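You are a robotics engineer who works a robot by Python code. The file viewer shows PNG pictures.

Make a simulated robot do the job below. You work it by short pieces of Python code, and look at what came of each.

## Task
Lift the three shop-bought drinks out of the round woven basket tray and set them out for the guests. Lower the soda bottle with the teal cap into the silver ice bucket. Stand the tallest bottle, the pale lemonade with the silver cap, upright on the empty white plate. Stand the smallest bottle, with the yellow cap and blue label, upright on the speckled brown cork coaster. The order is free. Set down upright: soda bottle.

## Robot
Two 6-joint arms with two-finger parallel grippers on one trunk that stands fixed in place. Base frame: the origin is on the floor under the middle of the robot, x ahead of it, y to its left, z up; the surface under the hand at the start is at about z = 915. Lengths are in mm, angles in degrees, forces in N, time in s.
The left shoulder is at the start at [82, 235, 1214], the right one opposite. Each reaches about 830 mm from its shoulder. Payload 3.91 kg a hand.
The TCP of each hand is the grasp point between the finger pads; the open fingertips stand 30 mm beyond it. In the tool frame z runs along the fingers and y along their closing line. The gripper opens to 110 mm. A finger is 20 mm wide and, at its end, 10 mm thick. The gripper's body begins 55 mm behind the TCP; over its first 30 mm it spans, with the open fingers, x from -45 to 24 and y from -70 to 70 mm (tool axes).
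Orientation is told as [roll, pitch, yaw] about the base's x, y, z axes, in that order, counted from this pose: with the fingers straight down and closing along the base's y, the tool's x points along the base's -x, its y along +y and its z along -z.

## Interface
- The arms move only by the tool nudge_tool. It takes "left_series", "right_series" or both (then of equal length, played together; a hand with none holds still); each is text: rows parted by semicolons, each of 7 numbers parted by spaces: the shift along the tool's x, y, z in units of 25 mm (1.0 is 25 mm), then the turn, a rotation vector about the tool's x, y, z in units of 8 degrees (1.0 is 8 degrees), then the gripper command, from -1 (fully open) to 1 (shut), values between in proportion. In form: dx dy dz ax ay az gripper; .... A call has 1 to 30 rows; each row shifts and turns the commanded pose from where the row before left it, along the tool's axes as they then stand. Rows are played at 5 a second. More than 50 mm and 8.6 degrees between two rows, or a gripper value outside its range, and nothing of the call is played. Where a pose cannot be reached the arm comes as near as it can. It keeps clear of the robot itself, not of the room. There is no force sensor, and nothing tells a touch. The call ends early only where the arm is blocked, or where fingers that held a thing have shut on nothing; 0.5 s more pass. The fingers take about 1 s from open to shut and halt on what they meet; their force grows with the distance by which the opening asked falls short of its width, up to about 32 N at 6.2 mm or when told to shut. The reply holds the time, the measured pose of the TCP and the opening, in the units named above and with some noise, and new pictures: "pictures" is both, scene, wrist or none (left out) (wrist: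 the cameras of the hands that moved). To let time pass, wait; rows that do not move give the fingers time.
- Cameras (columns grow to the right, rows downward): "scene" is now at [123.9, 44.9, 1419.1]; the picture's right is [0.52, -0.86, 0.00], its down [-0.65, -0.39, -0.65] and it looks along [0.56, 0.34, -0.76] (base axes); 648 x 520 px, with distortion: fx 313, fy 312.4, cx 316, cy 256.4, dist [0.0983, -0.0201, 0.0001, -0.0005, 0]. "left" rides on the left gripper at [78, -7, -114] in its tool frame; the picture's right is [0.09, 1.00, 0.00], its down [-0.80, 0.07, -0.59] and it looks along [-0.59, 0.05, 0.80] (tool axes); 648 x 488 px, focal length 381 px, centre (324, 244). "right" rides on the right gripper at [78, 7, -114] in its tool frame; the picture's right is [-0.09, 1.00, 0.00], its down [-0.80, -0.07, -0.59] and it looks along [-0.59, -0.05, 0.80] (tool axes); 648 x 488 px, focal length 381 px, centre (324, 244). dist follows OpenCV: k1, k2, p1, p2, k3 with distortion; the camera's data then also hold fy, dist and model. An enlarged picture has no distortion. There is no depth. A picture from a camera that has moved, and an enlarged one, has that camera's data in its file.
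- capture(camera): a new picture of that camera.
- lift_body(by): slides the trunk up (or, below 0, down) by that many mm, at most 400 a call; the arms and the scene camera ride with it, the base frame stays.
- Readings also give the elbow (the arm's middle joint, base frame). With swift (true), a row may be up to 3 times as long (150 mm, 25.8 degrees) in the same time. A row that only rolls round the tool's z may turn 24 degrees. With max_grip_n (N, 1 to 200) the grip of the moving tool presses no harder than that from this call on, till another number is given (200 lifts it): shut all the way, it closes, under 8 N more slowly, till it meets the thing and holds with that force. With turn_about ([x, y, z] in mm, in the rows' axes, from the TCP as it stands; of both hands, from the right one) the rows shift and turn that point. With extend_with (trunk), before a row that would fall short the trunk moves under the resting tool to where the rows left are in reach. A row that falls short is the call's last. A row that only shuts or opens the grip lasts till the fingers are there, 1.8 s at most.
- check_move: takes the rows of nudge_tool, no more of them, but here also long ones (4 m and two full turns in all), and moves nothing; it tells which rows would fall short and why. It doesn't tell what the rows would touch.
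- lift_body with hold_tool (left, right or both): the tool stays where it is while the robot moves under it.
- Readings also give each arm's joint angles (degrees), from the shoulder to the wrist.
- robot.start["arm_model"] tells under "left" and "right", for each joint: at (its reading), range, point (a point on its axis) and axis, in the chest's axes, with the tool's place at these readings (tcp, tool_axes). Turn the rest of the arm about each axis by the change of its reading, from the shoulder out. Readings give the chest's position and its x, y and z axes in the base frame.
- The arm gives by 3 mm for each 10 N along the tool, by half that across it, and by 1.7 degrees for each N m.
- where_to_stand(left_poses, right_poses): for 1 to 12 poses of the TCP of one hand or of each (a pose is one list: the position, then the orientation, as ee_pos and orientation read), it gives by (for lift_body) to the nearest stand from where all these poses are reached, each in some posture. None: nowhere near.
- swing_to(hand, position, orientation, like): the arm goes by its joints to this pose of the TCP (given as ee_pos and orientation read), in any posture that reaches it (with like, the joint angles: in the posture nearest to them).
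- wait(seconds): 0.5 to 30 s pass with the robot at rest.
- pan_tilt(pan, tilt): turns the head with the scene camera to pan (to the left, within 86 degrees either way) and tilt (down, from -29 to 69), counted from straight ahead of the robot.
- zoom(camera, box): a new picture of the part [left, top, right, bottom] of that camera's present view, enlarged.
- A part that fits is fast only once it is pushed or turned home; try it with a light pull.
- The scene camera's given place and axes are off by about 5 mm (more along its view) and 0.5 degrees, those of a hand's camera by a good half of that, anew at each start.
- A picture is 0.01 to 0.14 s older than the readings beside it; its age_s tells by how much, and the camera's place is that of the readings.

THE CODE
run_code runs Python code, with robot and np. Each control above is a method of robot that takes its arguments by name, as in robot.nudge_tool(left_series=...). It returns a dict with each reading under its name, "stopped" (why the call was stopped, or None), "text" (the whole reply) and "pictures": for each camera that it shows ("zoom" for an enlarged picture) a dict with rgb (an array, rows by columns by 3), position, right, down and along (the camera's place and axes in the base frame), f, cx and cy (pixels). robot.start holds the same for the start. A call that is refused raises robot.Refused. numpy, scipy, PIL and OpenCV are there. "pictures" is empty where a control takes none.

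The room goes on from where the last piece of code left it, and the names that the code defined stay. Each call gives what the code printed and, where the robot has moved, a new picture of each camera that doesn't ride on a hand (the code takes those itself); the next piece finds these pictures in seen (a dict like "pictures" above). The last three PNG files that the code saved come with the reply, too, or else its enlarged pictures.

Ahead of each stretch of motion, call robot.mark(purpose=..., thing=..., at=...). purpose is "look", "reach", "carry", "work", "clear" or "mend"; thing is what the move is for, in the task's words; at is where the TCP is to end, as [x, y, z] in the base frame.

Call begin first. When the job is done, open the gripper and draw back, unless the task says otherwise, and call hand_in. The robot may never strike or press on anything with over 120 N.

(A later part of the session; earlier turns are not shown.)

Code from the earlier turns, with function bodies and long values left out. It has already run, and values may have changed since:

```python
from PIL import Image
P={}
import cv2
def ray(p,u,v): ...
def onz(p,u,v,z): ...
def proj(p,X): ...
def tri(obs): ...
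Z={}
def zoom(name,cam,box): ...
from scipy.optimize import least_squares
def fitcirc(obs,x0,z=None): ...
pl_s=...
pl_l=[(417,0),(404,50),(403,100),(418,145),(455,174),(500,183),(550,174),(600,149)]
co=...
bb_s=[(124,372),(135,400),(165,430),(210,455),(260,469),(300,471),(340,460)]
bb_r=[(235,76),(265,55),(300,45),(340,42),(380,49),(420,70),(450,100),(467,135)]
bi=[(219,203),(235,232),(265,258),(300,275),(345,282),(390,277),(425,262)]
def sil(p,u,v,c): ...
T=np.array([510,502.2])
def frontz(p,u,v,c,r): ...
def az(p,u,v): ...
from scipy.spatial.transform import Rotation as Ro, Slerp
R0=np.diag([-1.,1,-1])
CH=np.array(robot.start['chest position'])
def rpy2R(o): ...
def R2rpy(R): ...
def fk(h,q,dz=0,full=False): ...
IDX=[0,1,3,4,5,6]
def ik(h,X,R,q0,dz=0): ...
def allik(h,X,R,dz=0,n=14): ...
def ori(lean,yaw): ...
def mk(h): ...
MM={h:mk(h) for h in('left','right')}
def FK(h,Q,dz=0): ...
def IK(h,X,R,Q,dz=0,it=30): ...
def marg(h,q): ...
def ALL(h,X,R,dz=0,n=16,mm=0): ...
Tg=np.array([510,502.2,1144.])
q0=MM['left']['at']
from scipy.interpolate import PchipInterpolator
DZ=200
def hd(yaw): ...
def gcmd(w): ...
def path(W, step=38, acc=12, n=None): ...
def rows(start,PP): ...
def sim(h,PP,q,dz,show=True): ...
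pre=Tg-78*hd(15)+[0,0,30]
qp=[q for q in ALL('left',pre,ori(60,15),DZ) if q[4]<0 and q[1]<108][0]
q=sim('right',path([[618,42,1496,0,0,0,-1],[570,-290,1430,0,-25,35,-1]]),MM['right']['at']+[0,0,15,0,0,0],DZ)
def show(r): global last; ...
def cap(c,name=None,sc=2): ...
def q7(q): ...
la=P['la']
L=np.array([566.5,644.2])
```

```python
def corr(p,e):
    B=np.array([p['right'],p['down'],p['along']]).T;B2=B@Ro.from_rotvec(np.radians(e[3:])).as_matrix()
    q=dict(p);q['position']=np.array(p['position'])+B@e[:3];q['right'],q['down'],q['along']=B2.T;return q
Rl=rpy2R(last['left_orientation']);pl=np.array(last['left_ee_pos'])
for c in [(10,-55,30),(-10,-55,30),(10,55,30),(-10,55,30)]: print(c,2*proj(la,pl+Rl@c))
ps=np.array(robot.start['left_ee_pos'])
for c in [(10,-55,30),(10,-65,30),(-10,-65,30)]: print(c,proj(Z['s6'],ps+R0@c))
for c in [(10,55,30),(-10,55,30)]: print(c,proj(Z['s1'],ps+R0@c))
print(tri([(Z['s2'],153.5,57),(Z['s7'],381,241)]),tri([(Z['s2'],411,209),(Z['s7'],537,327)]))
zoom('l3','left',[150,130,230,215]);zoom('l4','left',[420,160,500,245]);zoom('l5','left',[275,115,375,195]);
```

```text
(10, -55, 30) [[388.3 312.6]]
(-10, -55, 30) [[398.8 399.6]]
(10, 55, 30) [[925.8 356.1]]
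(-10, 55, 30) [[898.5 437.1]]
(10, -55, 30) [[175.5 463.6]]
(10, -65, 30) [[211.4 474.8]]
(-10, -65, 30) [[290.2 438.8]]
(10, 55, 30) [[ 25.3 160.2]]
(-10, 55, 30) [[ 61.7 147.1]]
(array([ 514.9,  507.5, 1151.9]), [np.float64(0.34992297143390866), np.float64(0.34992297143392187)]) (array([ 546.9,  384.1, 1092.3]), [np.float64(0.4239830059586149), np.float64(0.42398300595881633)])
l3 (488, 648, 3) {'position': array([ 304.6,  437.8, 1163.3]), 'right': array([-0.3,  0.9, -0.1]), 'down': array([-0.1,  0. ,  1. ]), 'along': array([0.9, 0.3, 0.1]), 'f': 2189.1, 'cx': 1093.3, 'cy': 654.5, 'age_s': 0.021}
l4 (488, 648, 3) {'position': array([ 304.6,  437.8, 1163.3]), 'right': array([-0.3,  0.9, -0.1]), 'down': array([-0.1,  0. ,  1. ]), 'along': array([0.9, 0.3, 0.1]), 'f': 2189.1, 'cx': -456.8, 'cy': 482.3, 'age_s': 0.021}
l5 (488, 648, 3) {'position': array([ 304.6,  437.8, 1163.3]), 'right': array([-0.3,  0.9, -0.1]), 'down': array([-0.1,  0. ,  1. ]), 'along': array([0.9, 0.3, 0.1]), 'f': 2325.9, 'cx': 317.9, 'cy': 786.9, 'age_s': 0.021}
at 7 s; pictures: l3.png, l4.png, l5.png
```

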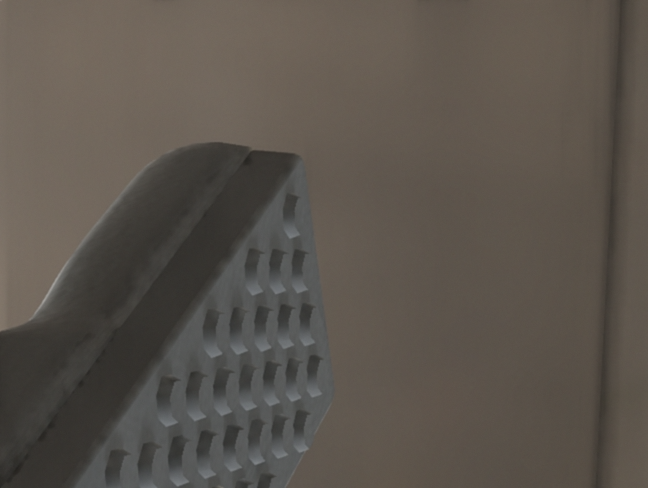

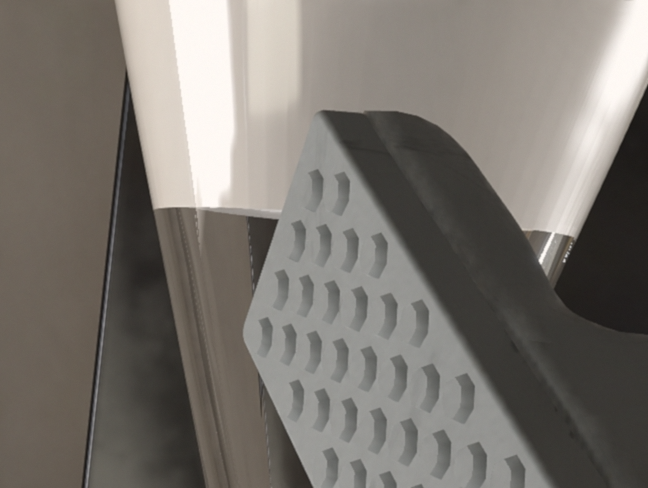

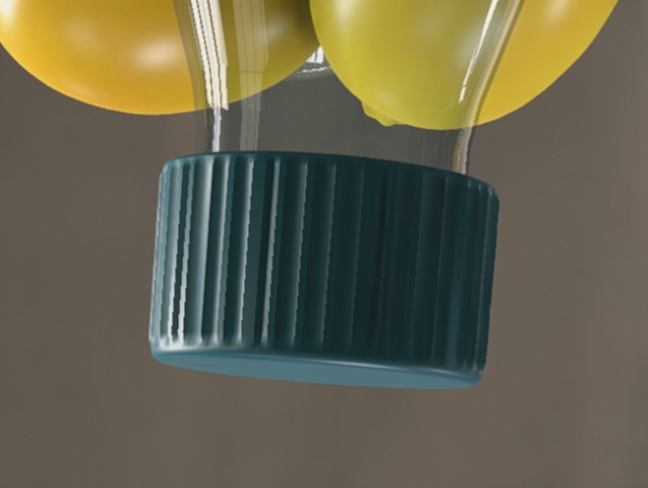

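```python
Z['la']=la
pts={'teal':[('s2',153.5,57),('s7',381,241),('l1',460,404),('l5',316,371)],
 'yel':[('s2',411,209),('s7',537,327),('l1',123,346),('la',98,43)],
 'lem':[('s7',267,47)],
 'bfloor':[('r2',380,143)]}
bk_r2=[(166,240),(175,180),(215,130),(280,100),(340,93),(400,106),(460,141),(505,195),(524,265),(512,325),(460,390),(400,419),(350,423),(280,408),(220,366),(182,308)]
bin_r2=[(182,240),(190,185),(230,133),(290,106),(340,102),(400,116),(455,150),(497,200),(513,265),(498,322),(450,375),(400,397),(350,402),(290,389),(235,353),(197,300)]
bb_r2=[(290,50),(325,25),(370,15),(415,23),(455,46),(485,80),(500,115)]
bi_r2=[(260,130),(264,165),(282,200),(320,235),(380,253),(430,246),(470,223),(489,198)]
co2=[(141,290),(152,230),(195,168),(260,120),(340,102),(410,117),(460,162),(480,235),(468,302),(430,367),(380,411),(335,431)]
circ={'plate':[('s3',pl_s),('l2',pl_l)],'coaster':[('s4',co),('s8',co2)],'bbase':[('s5',bb_s),('r1',bb_r),('r2',bb_r2)],'bin':[('r1',bi),('r2',bi_r2)]}
def unpack(x): return dict(s=x[0:6],l=x[6:12],r=x[12:18]),dict(teal=x[18:21],yel=x[21:24],lem=x[24:27]),dict(zip(circ,x[27:43].reshape(4,4))),x[43:]
def res(x):
    E,X,C,ex=unpack(x);cam={k:corr(v,E[k[0]]) for k,v in Z.items()};r=[]
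    r+=list(E['s']/[3,3,5,.3,.3,.3])+list(E['l']/[2,2,3,.2,.2,.2])+list(E['r']/[2,2,3,.2,.2,.2])
    def pr(c,u,v,Xp,s):
        o,d=ray(cam[c],u,v);return list(np.cross(Xp-o,d)/s)
    for k in X:
        for c,u,v in pts[k]: r+=pr(c,u,v,X[k],1.)
    r.append((sil(cam['la'],869/2,570/2,X['lem'])[0]+sil(cam['la'],951/2,575/2,X['lem'])[0])/2)
    w,hw,tz=ex
    for c,u,v,t in[('l3',301,154,(hw,-w,tz)),('l3',334,396,(-hw,-w,tz)),('l4',319,110,(hw,w,tz)),('l4',243,335,(-hw,w,tz))]: r+=pr(c,u,v,pl+Rl@t,.5)
    r+=[(w-55)/.5,(hw-10)/1,(tz-30)/1]
    for k in C:
        for c,pp in circ[k]:
            r+=[(np.linalg.norm(onz(cam[c],u,v,C[k][3])[:2]-C[k][:2])-C[k][2])/3 for u,v in pp]
    r+=[(C['bbase'][3]-915)/2,(C['coaster'][3]-921)/2]+list((C['bin'][:2]-C['bbase'][:2])/.5)
    return np.array(r)
x0=np.r_[np.zeros(18),512,503,1150,545,382,1090,567,644,1243,324,735,99,942,252,348,50,921,806,-57,81,915,806,-57,78,920,55,10,30]
s=least_squares(res,x0);E,X,C,ex=unpack(s.x)
np.set_printoptions(precision=2);print(E,X,C,ex,s.cost,sep='\n');print(np.sqrt(np.diag(np.linalg.inv(s.jac.T@s.jac))));np.set_printoptions(precision=1)
cam={k:corr(v,E[k[0]]) for k,v in Z.items()}
T=X['teal'][:2];Y=X['yel'][:2];L=X['lem'][:2]
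print('teal base', [frontz(cam['s2'],245,444,T,r) for r in (24,27,30)], [frontz(cam['l1'],420,56,T,r) for r in (24,27,30)],[frontz(cam['s7'],428,443,T,r) for r in (24,27,30)])
print('yel base', [frontz(cam['s2'],436,479,Y,r) for r in (22,24,26)], [frontz(cam['l1'],190,108,Y,r) for r in (22,24,26)])
print('lem base', [frontz(cam['s2'],115,323,L,r) for r in (36,39,42)], [frontz(cam['l2'],330,291,L,r) for r in (36,39,42)])
print('rim',[fitcirc([(cam['r2'],bin_r2)],[806,-57,85],z) for z in (1090,1100,1110)])
```

```text
{'s': array([-0.63, -0.16,  3.26, -0.14,  0.1 , -0.19]), 'l': array([ 2.13,  0.07,  0.59, -0.04,  0.07, -0.05]), 'r': array([-0.61, -0.46, -0.79,  0.07, -0.02,  0.03])}
{'teal': array([ 513.72,  505.87, 1149.22]), 'yel': array([ 547.02,  384.27, 1088.95]), 'lem': array([ 565.16,  642.31, 1250.  ])}
{'plate': array([326.34, 742.1 ,  99.97, 934.46]), 'coaster': array([252.44, 345.96,  49.39, 920.69]), 'bbase': array([804.84, -56.73,  80.25, 914.34]), 'bin': array([804.85, -56.72,  79.4 , 917.91])}
[55.39  9.66 29.39]
5.187702879401361
[2.22 2.15 2.41 0.17 0.16 0.17 0.59 0.75 1.22 0.18 0.17 0.15 1.79 1.82
 2.9  0.17 0.17 0.19 1.56 0.91 1.07 1.5  0.91 1.16 5.52 5.18 3.89 1.93
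 3.74 0.99 3.74 1.83 2.11 0.63 1.95 3.98 2.36 2.32 1.87 4.   2.39 2.33
 6.35 0.41 0.28 0.89]
teal base [np.float64(921.3463286739228), np.float64(923.9202992381695), np.float64(926.4942698024164)] [np.float64(908.5763064535113), np.float64(916.1884491782457), np.float64(923.8005919029802)] [np.float64(921.2598939808905), np.float64(924.8837122103972), np.float64(928.5075304399039)]
yel base [np.float64(923.4177678592865), np.float64(925.3220571468873), np.float64(927.226346434488)] [np.float64(915.8342824119284), np.float64(920.0033639902692), np.float64(924.1724455686103)]
lem base [np.float64(938.7066622107325), np.float64(940.7425508210117), np.float64(942.7784394312911)] [np.float64(950.4022825639184), np.float64(955.1361212509696), np.float64(959.8699599380207)]
rim [(array([804.6, -58.3,  86.9]), np.float64(1.312266868471852)), (array([799.7, -56.2,  85.3]), np.float64(1.287092149944698)), (array([794.8, -54.1,  83.6]), np.float64(1.2619173425490544))]
at 7 s; pictures: none, as the robot has not moved
```

```python
def cur(h,g): return np.r_[last[h+'_ee_pos'],last[h+'_orientation'],g]
def qcur(h): return np.array(last[h+'_joint angles'])[IDX]
park=[q for q in ALL('right',[590,-280,1340],ori(35,25),DZ)];print(park)
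qa=qcur('right');qb=min(park,key=lambda q:np.abs(q-qa).sum())
off=np.array(last['right_ee_pos'])-FK('right',qa,DZ)[0][0]
Wr=[cur('right',-1)]
for s_ in (.25,.5,.75,1):
    p,r,_,_=FK('right',qa+s_*(qb-qa),DZ);Wr.append(np.r_[p[0]+off*(1-s_),R2rpy(r[0]),-1])
PR=path(Wr,45,18);print(PR)
Tg=np.array([513.7,505.8,1139.])
PL=path([cur('left',-1),[*(Tg-30*hd(15)+[0,0,10]),0,-60,15,gcmd(80)],[*Tg,0,-60,15,gcmd(58)]],14,5,n=len(PR)-2)
PL=np.vstack([PL,[*Tg,0,-60,15,gcmd(45)],[*Tg,0,-60,15,gcmd(36)]]);print(PL)
print(robot.check_move(left_series=rows(cur('left',-1),PL),right_series=rows(cur('right',-1),PR))['text'])
```

```text
[array([  48.1,   36.8,  106.9,   53. , -112.2,    7. ])]
[[ 634.    38.8 1495.7    1.5   -0.4    0.3   -1. ]
 [ 654.8   21.3 1492.9    5.8   -2.3    1.1   -1. ]
 [ 682.9  -10.6 1485.9   11.8   -5.9    2.1   -1. ]
 [ 699.1  -49.2 1475.8   15.7  -10.1    2.7   -1. ]
 [ 708.7  -89.2 1462.3   18.4  -14.4    2.9   -1. ]
 [ 713.3 -129.1 1446.4   19.7  -18.8    3.2   -1. ]
 [ 707.6 -168.  1428.8   19.1  -23.4    4.2   -1. ]
 [ 691.7 -203.5 1410.    17.1  -27.7    6.5   -1. ]
 [ 669.8 -234.1 1388.8   14.1  -31.     9.8   -1. ]
 [ 642.1 -257.7 1368.5    9.5  -33.3   14.8   -1. ]
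 [ 614.3 -272.5 1352.3    4.5  -34.6   20.2   -1. ]
 [ 596.6 -278.3 1343.2    1.2  -35.    23.7   -1. ]
 [ 589.9 -279.9 1339.9    0.   -35.    25.    -1. ]]
[[ 436.1  482.7 1172.    -0.2  -60.    15.2   -1. ]
 [ 441.2  484.4 1169.2   -0.2  -60.    15.2   -0.9]
 [ 449.6  487.2 1164.8   -0.1  -60.    15.1   -0.9]
 [ 458.8  490.2 1160.3   -0.1  -60.    15.1   -0.8]
 [ 468.1  493.1 1156.    -0.   -60.    15.    -0.7]
 [ 477.6  495.9 1151.9   -0.   -60.    15.    -0.5]
 [ 487.1  498.7 1148.1    0.   -60.    15.    -0.4]
 [ 496.8  501.4 1144.5    0.   -60.    15.    -0.3]
 [ 505.9  503.8 1141.4    0.   -60.    15.    -0.2]
 [ 511.6  505.3 1139.6    0.   -60.    15.    -0.1]
 [ 513.7  505.8 1139.     0.   -60.    15.    -0.1]
 [ 513.7  505.8 1139.     0.   -60.    15.     0.2]
 [ 513.7  505.8 1139.     0.   -60.    15.     0.3]]
every row is in reach
at 7 s; pictures: scene
```

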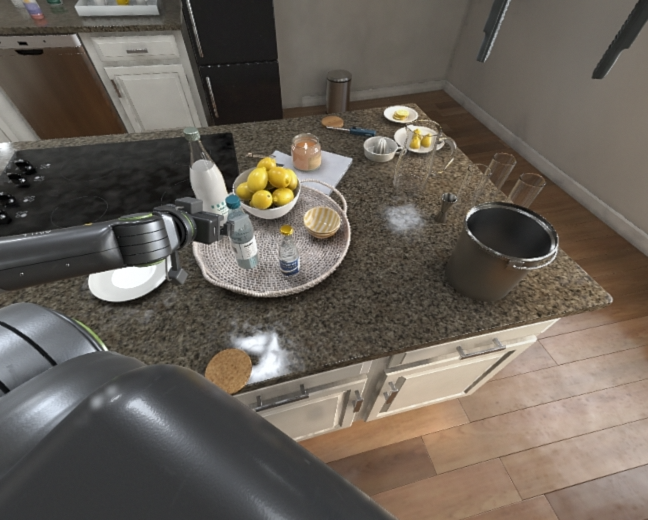

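```python
PL=path([cur('left',-1),[*(Tg-30*hd(15)+[0,0,10]),0,-60,15,gcmd(75)],[*Tg,0,-60,15,gcmd(46)]],14,5,n=len(PR))
robot.mark(purpose='reach',thing='soda bottle with the teal cap',at=[514,506,1139])
show(robot.nudge_tool(left_series=rows(cur('left',-1),PL),right_series=rows(cur('right',-1),PR)))
cap('left','lb');zoom('s9','scene',[170,150,300,280]);
```

```text
None
t: 11.3
left_ee_pos: [514.0, 503.6, 1141.1]
left_orientation: [0.3, -60.1, 14.5]
left_width: 44.8
left_joint angles: [-6.8, 56.3, 0.0, 111.6, 17.7, -46.1, 45.4]
left_elbow: [69.8, 526.8, 1221.3]
right_ee_pos: [584.7, -282.0, 1339.3]
right_orientation: [-0.1, -35.2, 25.0]
right_width: 110.1
right_joint angles: [47.2, 38.1, 0.0, 109.1, 54.7, -112.1, 8.4]
right_elbow: [342.5, -423.4, 1257.9]
left joints allow a turn about the tool's z of: [210.0, -120.0]
right joints allow a turn about the tool's z of: [160.0, -180.0]
trunk travel left (down, up): [-909.0, 31.0]
chest position: [4.6, 1.8, 1414.5]
chest axes: [[1.0, 0.0, -0.0034], [0.0, 1.0, -0.0006], [0.0034, 0.0006, 1.0]]
head pan, tilt: [31.2, 49.2]
s9 (520, 648, 3) {'position': array([ 124. ,   42.5, 1619.4]), 'right': array([ 0.5, -0.9, -0. ]), 'down': array([-0.7, -0.4, -0.7]), 'along': array([ 0.6,  0.3, -0.8]), 'f': 1260.7, 'cx': 643.9, 'cy': 424.5, 'age_s': 0.023}
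at 11 s; pictures: scene, lb.png, s9.png
```

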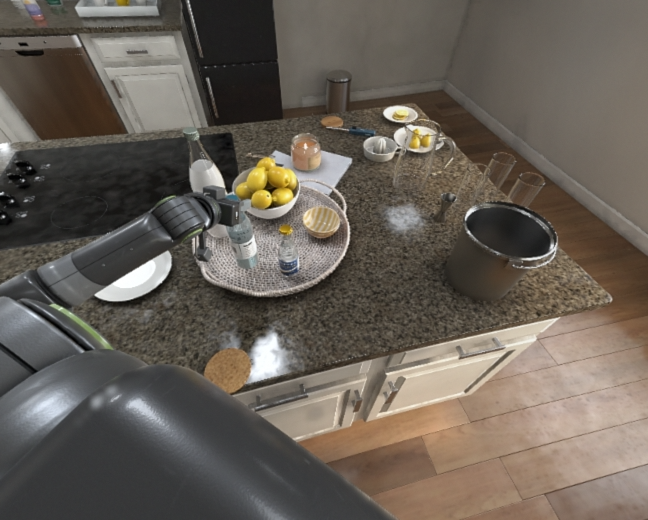

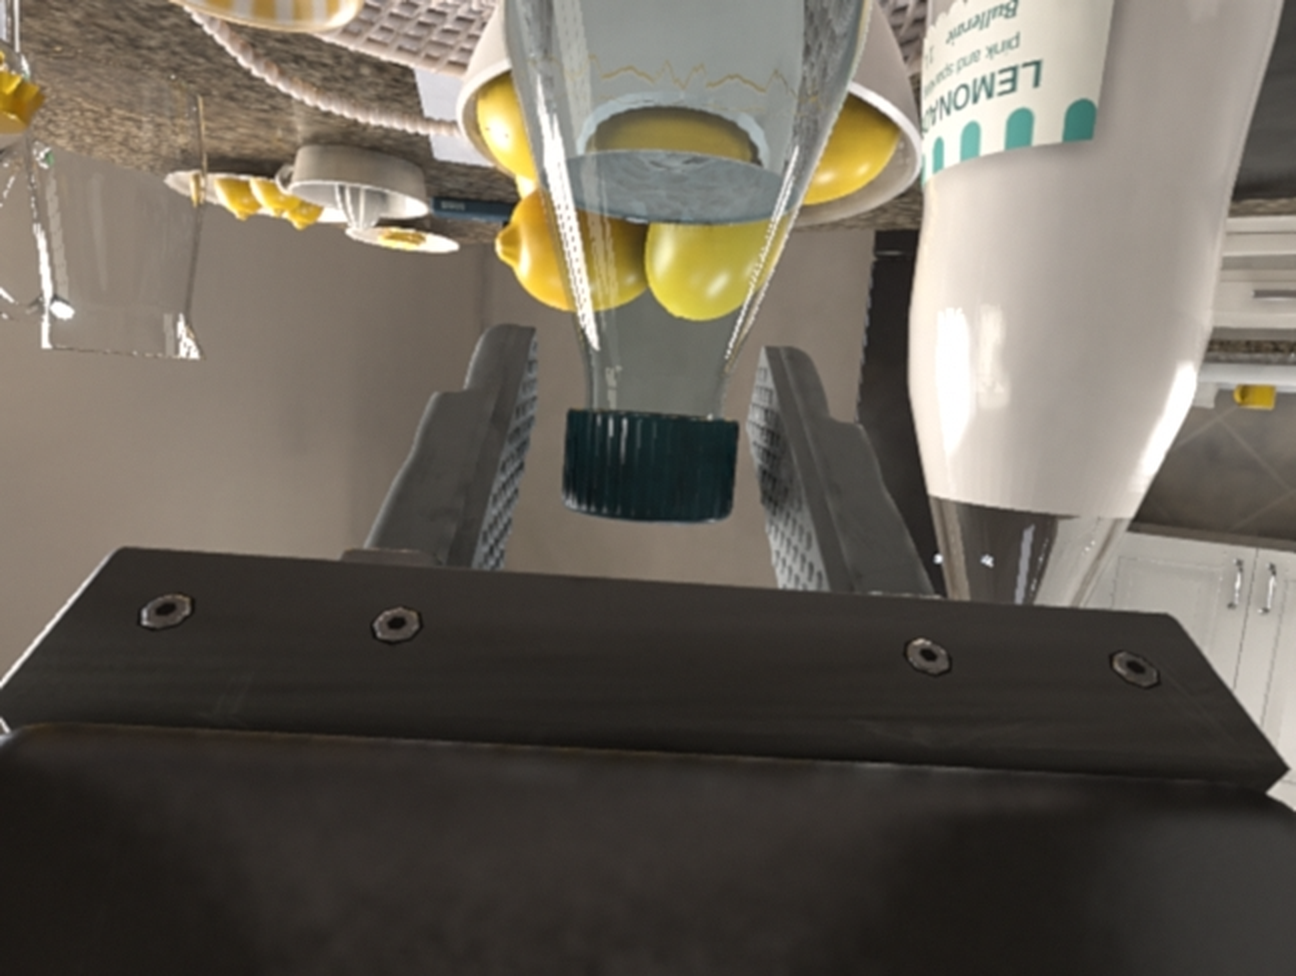

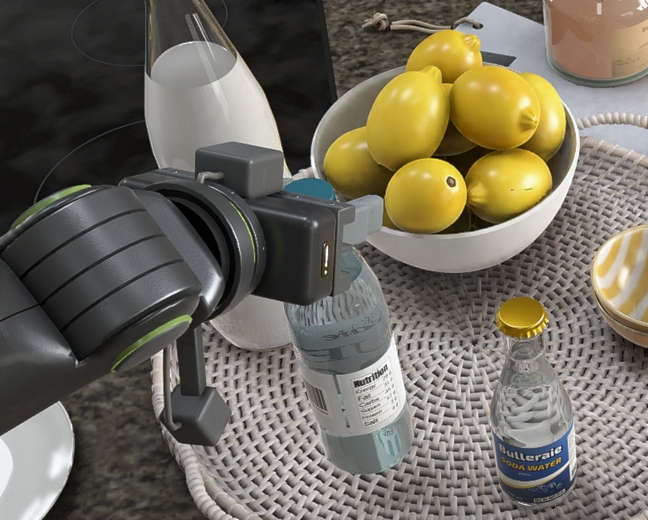

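```python
lb=corr(P['lb'],E['l'])
print([sil(lb,u/2,v/2,T) for u,v in[(562,500),(731,512),(567,411),(738,423)]])
c0=cur('left',0)
tg=np.array([513.6,505.4,1139.8,0,-60,14.8])
show(robot.nudge_tool(left_series=rows(c0,[np.r_[tg,gcmd(38)],np.r_[tg,1],np.r_[tg,1]])))
G_teal=cur('left',1)
cap('left','lc');
```

```text
[array([  14.3, 1148.2]), array([ -16.5, 1148. ]), array([  14.4, 1132.1]), array([ -16.3, 1132. ])]
None
t: 12.7
left_ee_pos: [514.3, 506.4, 1138.8]
left_orientation: [0.1, -59.9, 14.7]
left_width: 29.9
left_joint angles: [-6.8, 56.6, 0.0, 111.1, 18.3, -45.8, 45.2]
left_elbow: [68.3, 526.5, 1222.8]
right_ee_pos: [584.8, -282.4, 1339.1]
right_orientation: [-0.1, -35.2, 25.0]
right_width: 110.1
right_joint angles: [47.2, 38.1, 0.0, 109.1, 54.6, -112.1, 8.4]
right_elbow: [342.5, -423.4, 1257.9]
left joints allow a turn about the tool's z of: [210.0, -120.0]
trunk travel left (down, up): [-909.0, 31.0]
chest position: [4.5, 1.6, 1414.5]
chest axes: [[1.0, 0.0, -0.0034], [0.0, 1.0, -0.0005], [0.0034, 0.0005, 1.0]]
head pan, tilt: [31.2, 49.2]
at 13 s; pictures: scene, lc.png
```

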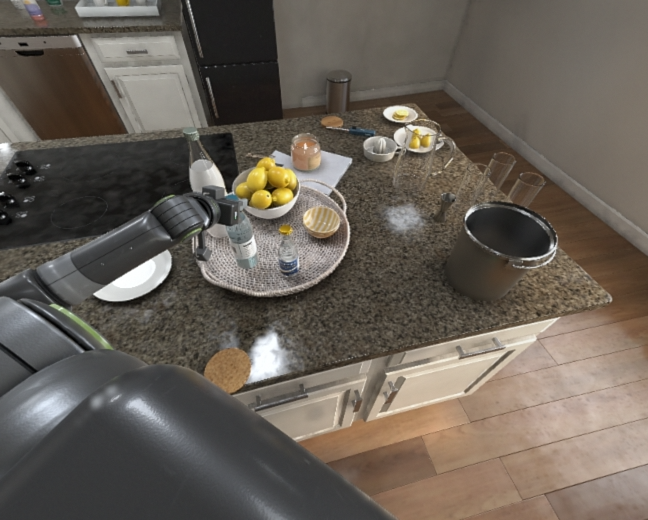

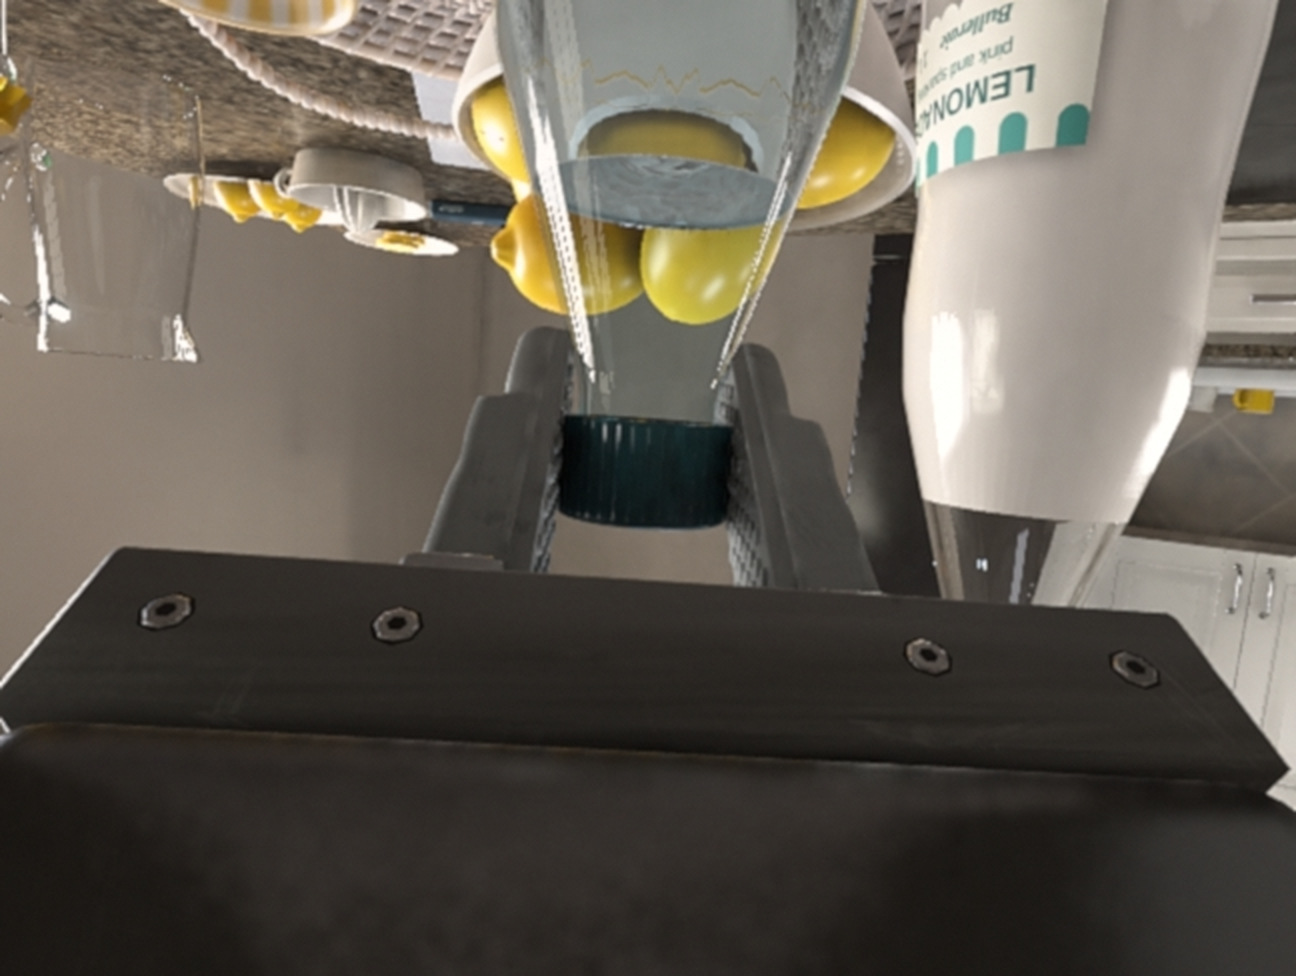

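```python
def go(W,step=38,acc=12,g0=None,tail=(),dry=False,n=None,**kw):
    c0=cur('left',W[0][6] if g0 is None else g0)
    PP=list(path([c0]+list(W),step,acc,n))+[np.array(t,float) for t in tail]
    txt=rows(c0,PP)
    if dry:
        sim('left',PP,qcur('left'),last['chest position'][2]-CH[2]);print(len(PP),robot.check_move(left_series=txt)['text']);return
    ck=robot.check_move(left_series=txt)['text']
    if 'every row is in reach' not in ck: raise Exception(ck)
    global_r=robot.nudge_tool(left_series=txt,**kw)
    globals()['last']=global_r
    print(len(PP),'rows; stopped:',global_r['stopped'],[ (k,global_r[k]) for k in('t','left_ee_pos','left_orientation','left_width','left_joint angles','chest position')])
robot.mark(purpose='carry',thing='soda bottle with the teal cap',at=[802,-56,1135])
go([[514.5,505.5,1190,0,-60,13.5,1],[519,499,1245,0,-60,9,1]],28,8)
cap('left','ld');zoom('s10','scene',[150,105,320,275]);
```

```text
8 rows; stopped: None [('t', 15.4), ('left_ee_pos', [518.6, 499.0, 1243.4]), ('left_orientation', [0.2, -60.0, 9.0]), ('left_width', 29.9), ('left_joint angles', [-6.4, 79.4, 0.0, 117.9, 32.1, -44.4, 55.4]), ('chest position', [5.8, 2.7, 1414.5])]
s10 (520, 648, 3) {'position': array([ 125.1,   43.8, 1619.2]), 'right': array([ 0.5, -0.9, -0. ]), 'down': array([-0.7, -0.4, -0.6]), 'along': array([ 0.6,  0.3, -0.8]), 'f': 972.7, 'cx': 569.2, 'cy': 461.7, 'age_s': 0.043}
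at 15 s; pictures: scene, ld.png, s10.png
```

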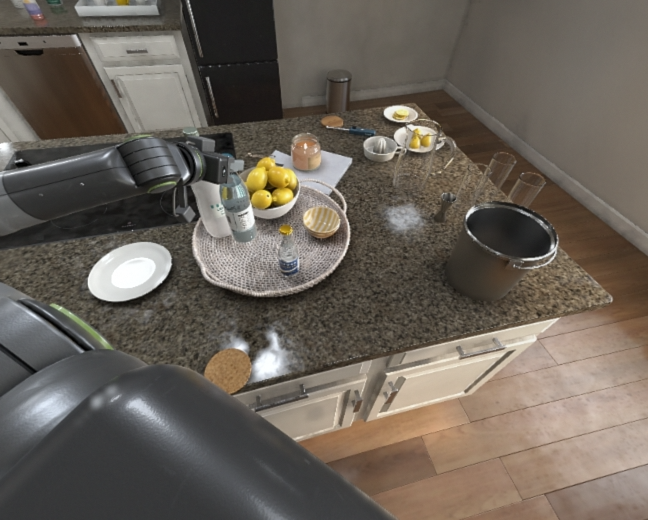

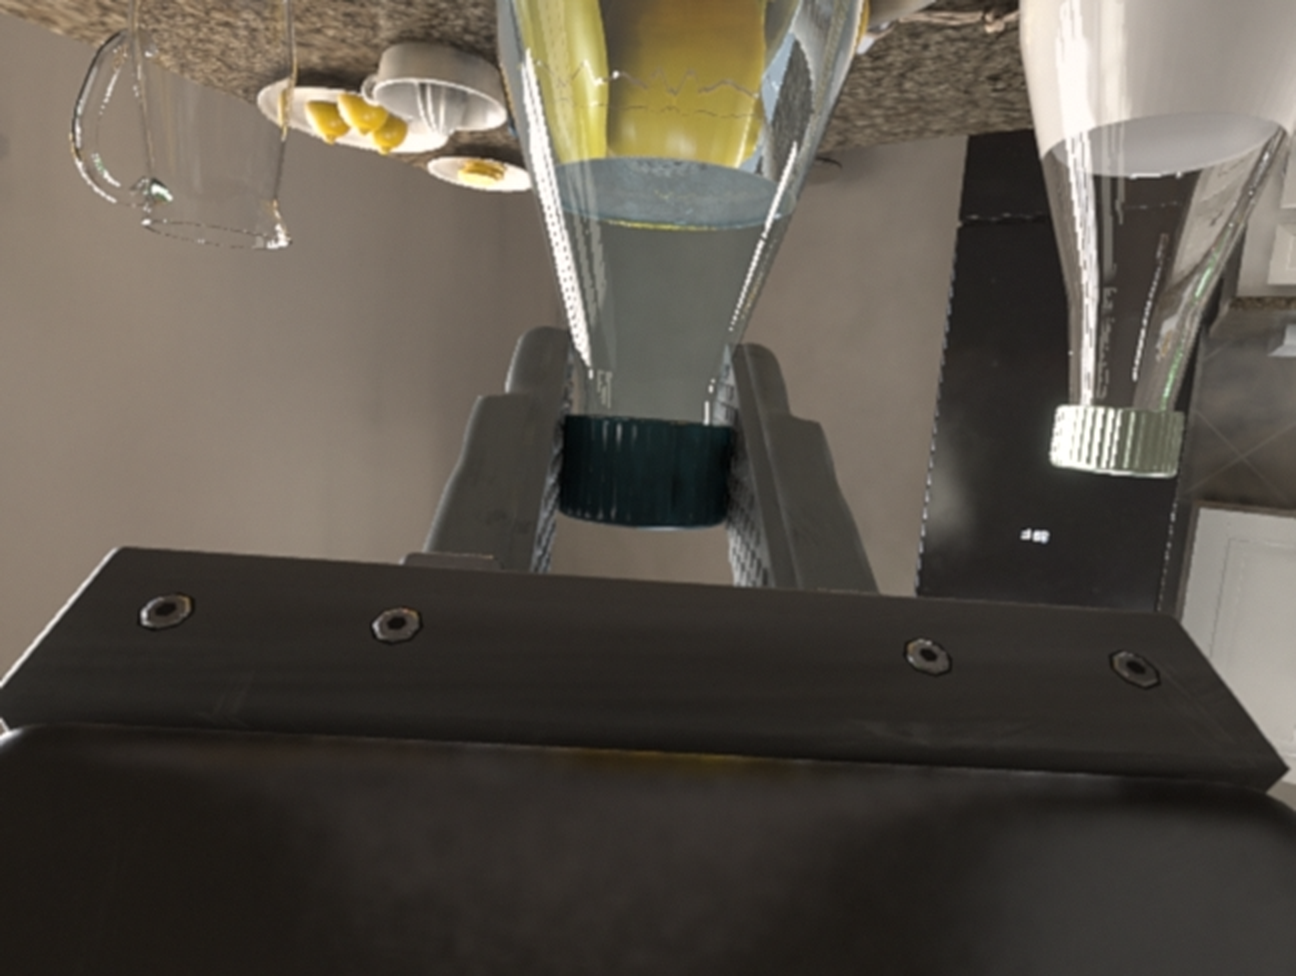

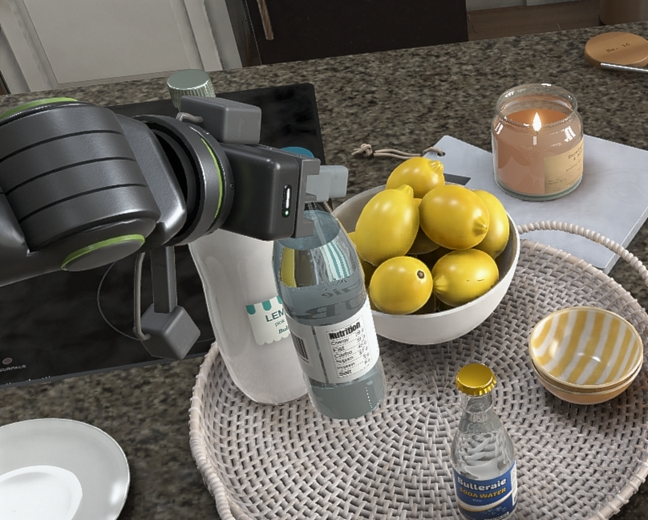

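```python
ld=corr(P['ld'],E['l'])
print('lem cap',tri([(ld,1113/2,468/2),(cam['s7'],267,47)]))
W=[[533,478,1310,0,-60,0,1],[585,380,1350,0,-60,-14,1],[690,170,1352,0,-60,-24,1],[780,-15,1350,0,-60,-28,1],[802,-56,1318,0,-60,-29,1],[802,-56,1175,0,-60,-29,1]]
go(W,36,9)
cap('left','le');cap('right','ra');zoom('s11','scene',[420,150,590,310]);
```

```text
lem cap (array([ 574.7,  653.3, 1242.3]), [np.float64(1.2370543858549339), np.float64(1.2370543858547853)])
28 rows; stopped: None [('t', 22.0), ('left_ee_pos', [801.5, -55.9, 1179.6]), ('left_orientation', [-0.4, -60.2, -28.7]), ('left_width', 29.9), ('left_joint angles', [59.4, -9.9, 0.0, 43.7, 12.4, -40.5, -12.3]), ('chest position', [8.6, -2.8, 1414.7])]
s11 (520, 648, 3) {'position': array([ 128.2,   38.8, 1619.1]), 'right': array([ 0.5, -0.9, -0. ]), 'down': array([-0.7, -0.4, -0.6]), 'along': array([ 0.6,  0.3, -0.8]), 'f': 1032.4, 'cx': -271.7, 'cy': 344.8, 'age_s': 0.045}
at 22 s; pictures: scene, le.png, ra.png, s11.png
```

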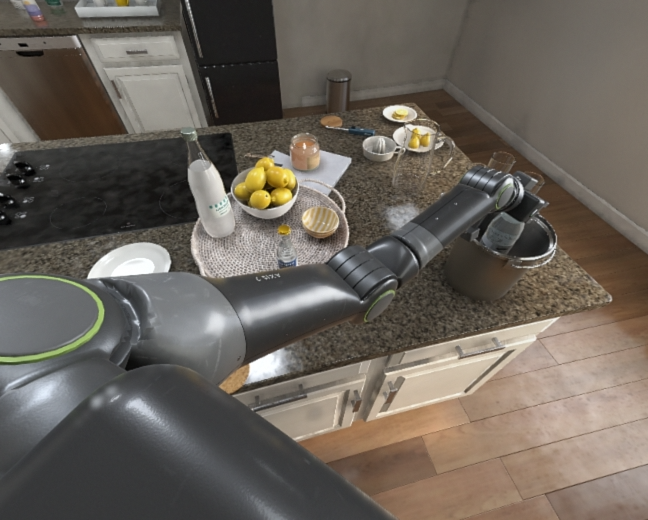

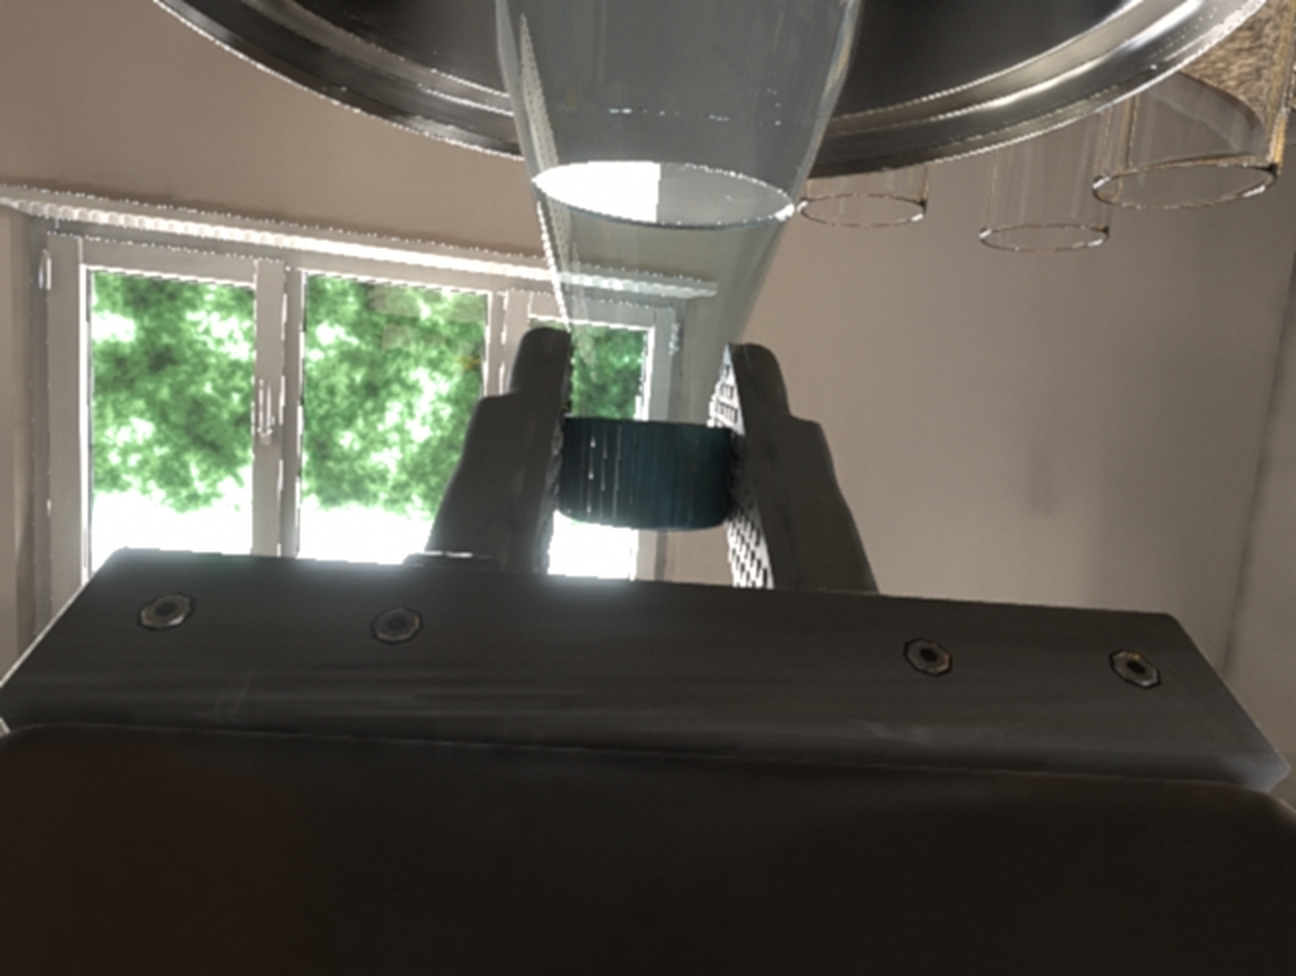

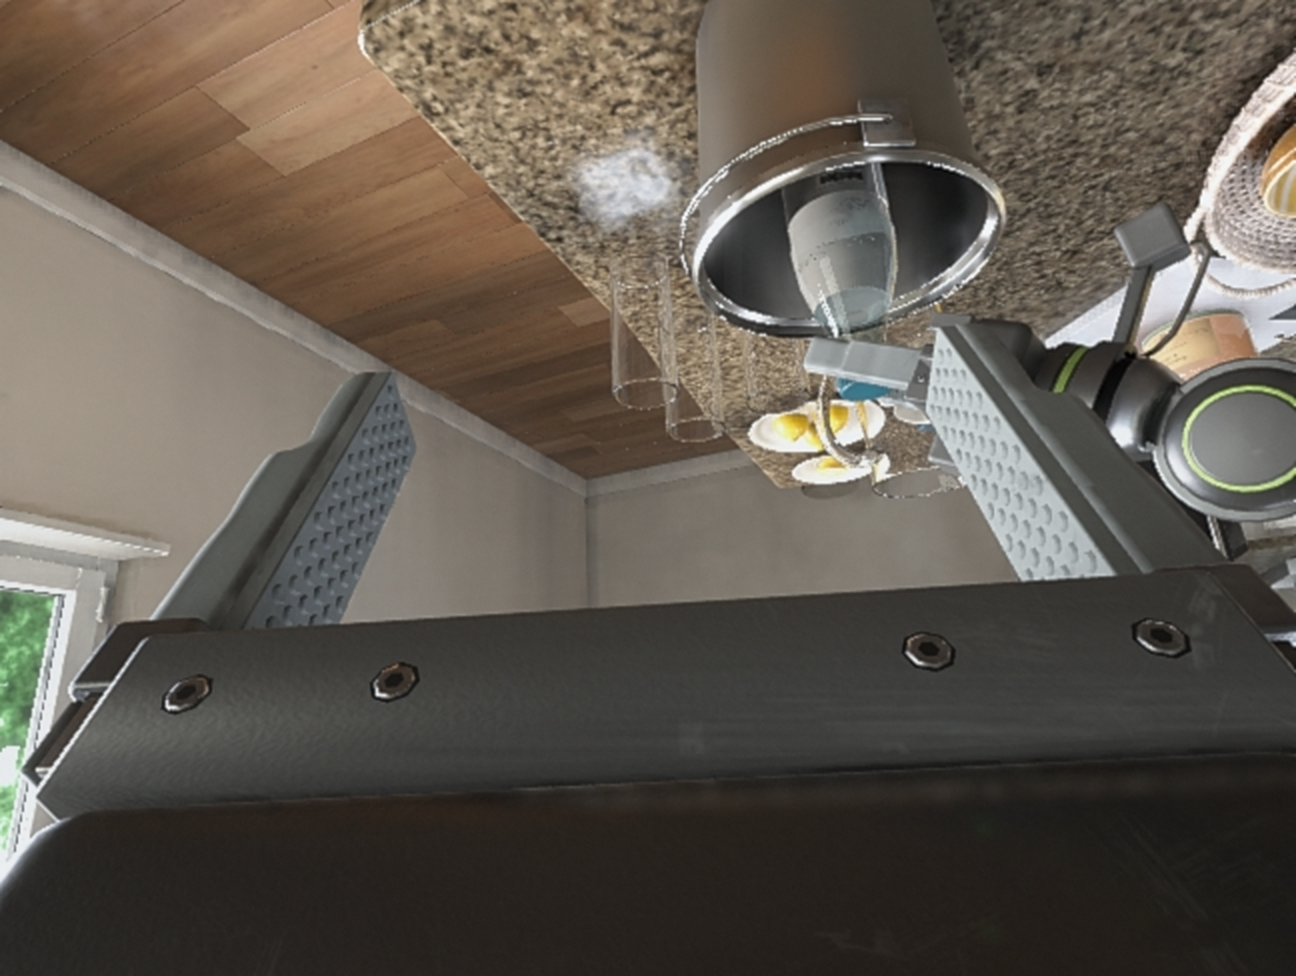

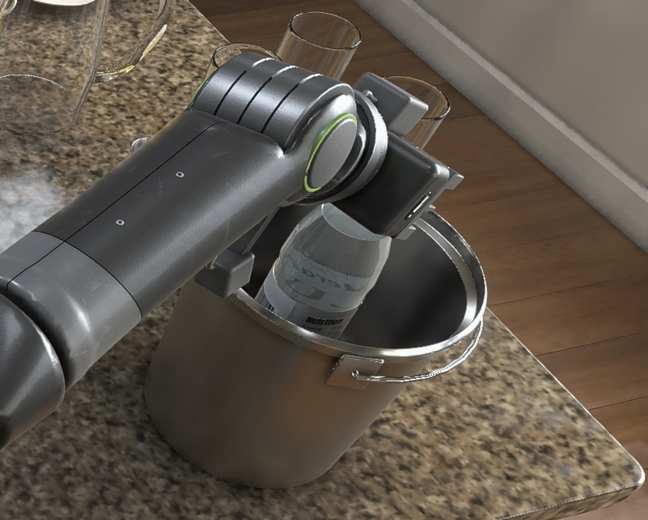

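```python
go([[802,-56,1134,0.1,-59.9,-28.8,1]],11,3.5)
cap('left','lf');zoom('r3','right',[320,0,648,260]);
```

```text
8 rows; stopped: None [('t', 23.9), ('left_ee_pos', [802.9, -55.4, 1134.2]), ('left_orientation', [0.0, -59.5, -28.5]), ('left_width', 29.9), ('left_joint angles', [59.7, -10.1, 0.0, 34.4, 13.5, -32.0, -14.3]), ('chest position', [8.6, -2.9, 1414.7])]
r3 (488, 648, 3) {'position': array([ 466.6, -332.2, 1386.5]), 'right': array([-0.4,  0.9,  0.1]), 'down': array([0.3, 0.1, 0.9]), 'along': array([ 0.9,  0.4, -0.3]), 'f': 715.7, 'cx': 39.9, 'cy': 458.0, 'age_s': 0.016}
at 24 s; pictures: scene, lf.png, r3.png
```

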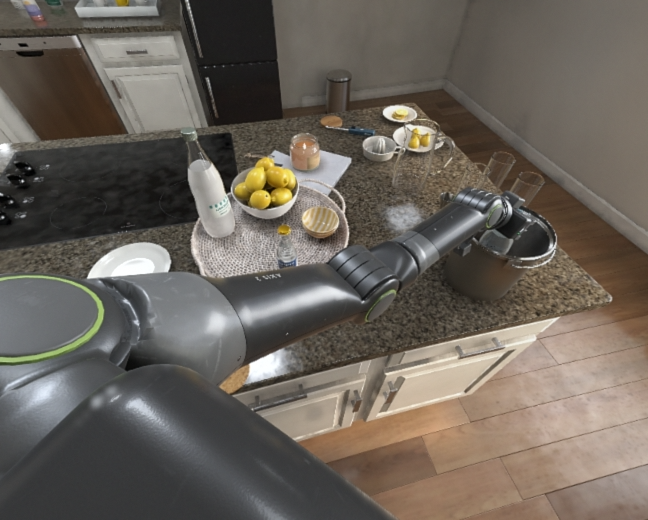

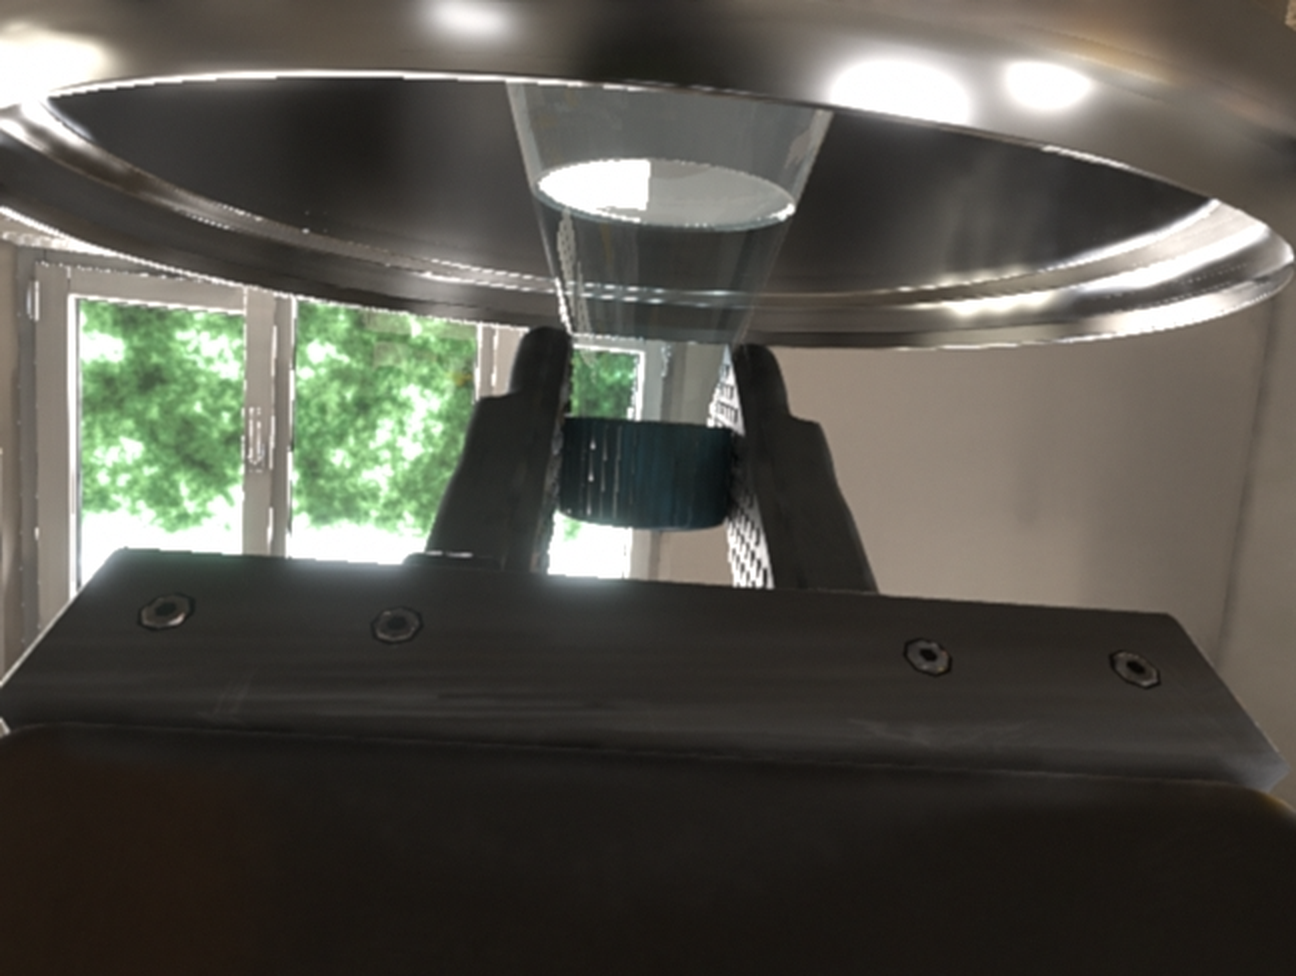

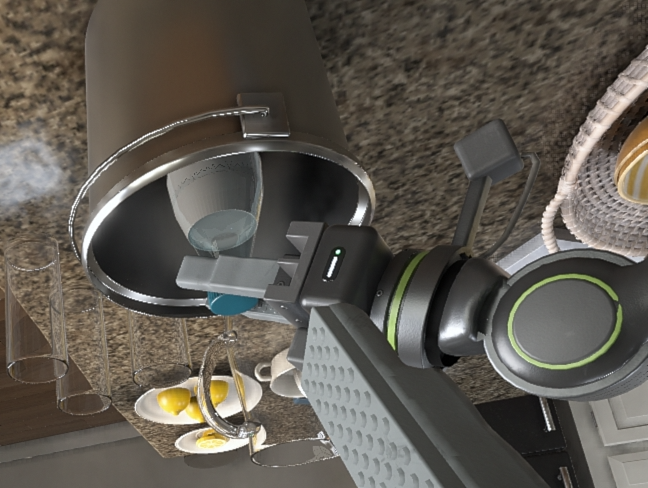

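```python
def down(d,g=1,n=2):
    c=cur('left',g);t=c.copy();t[2]-=d;go([t],n=n)
down(4)
cap('left','lg');
def shift(a,b,box):
    A=cv2.cvtColor(P[a]['rgb'],cv2.COLOR_RGB2GRAY).astype(np.float32)[box[1]:box[3],box[0]:box[2]];B=cv2.cvtColor(P[b]['rgb'],cv2.COLOR_RGB2GRAY).astype(np.float32)[box[1]:box[3],box[0]:box[2]]
    return cv2.findTransformECC(A,B,np.eye(2,3,dtype=np.float32),cv2.MOTION_TRANSLATION)[1][:,2].round(2).tolist()
print('cap',shift('lf','lg',(290,200,355,275)),'far rim',shift('lf','lg',(400,130,560,185)),'near rim',shift('lf','lg',(100,25,240,55)),'window',shift('lf','lg',(40,170,200,260)))
```

```text
2 rows; stopped: None [('t', 24.7), ('left_ee_pos', [803.4, -56.9, 1133.4]), ('left_orientation', [0.4, -59.7, -28.8]), ('left_width', 29.9), ('left_joint angles', [60.4, -10.0, 0.0, 32.7, 14.1, -30.9, -14.8]), ('chest position', [7.0, -1.5, 1415.4])]
cap [0.3799999952316284, 0.09000000357627869] far rim [2.8299999237060547, 0.11999999731779099] near rim [3.009999990463257, 4.019999980926514] window [0.9300000071525574, -0.4000000059604645]
at 25 s; pictures: scene, lg.png
```

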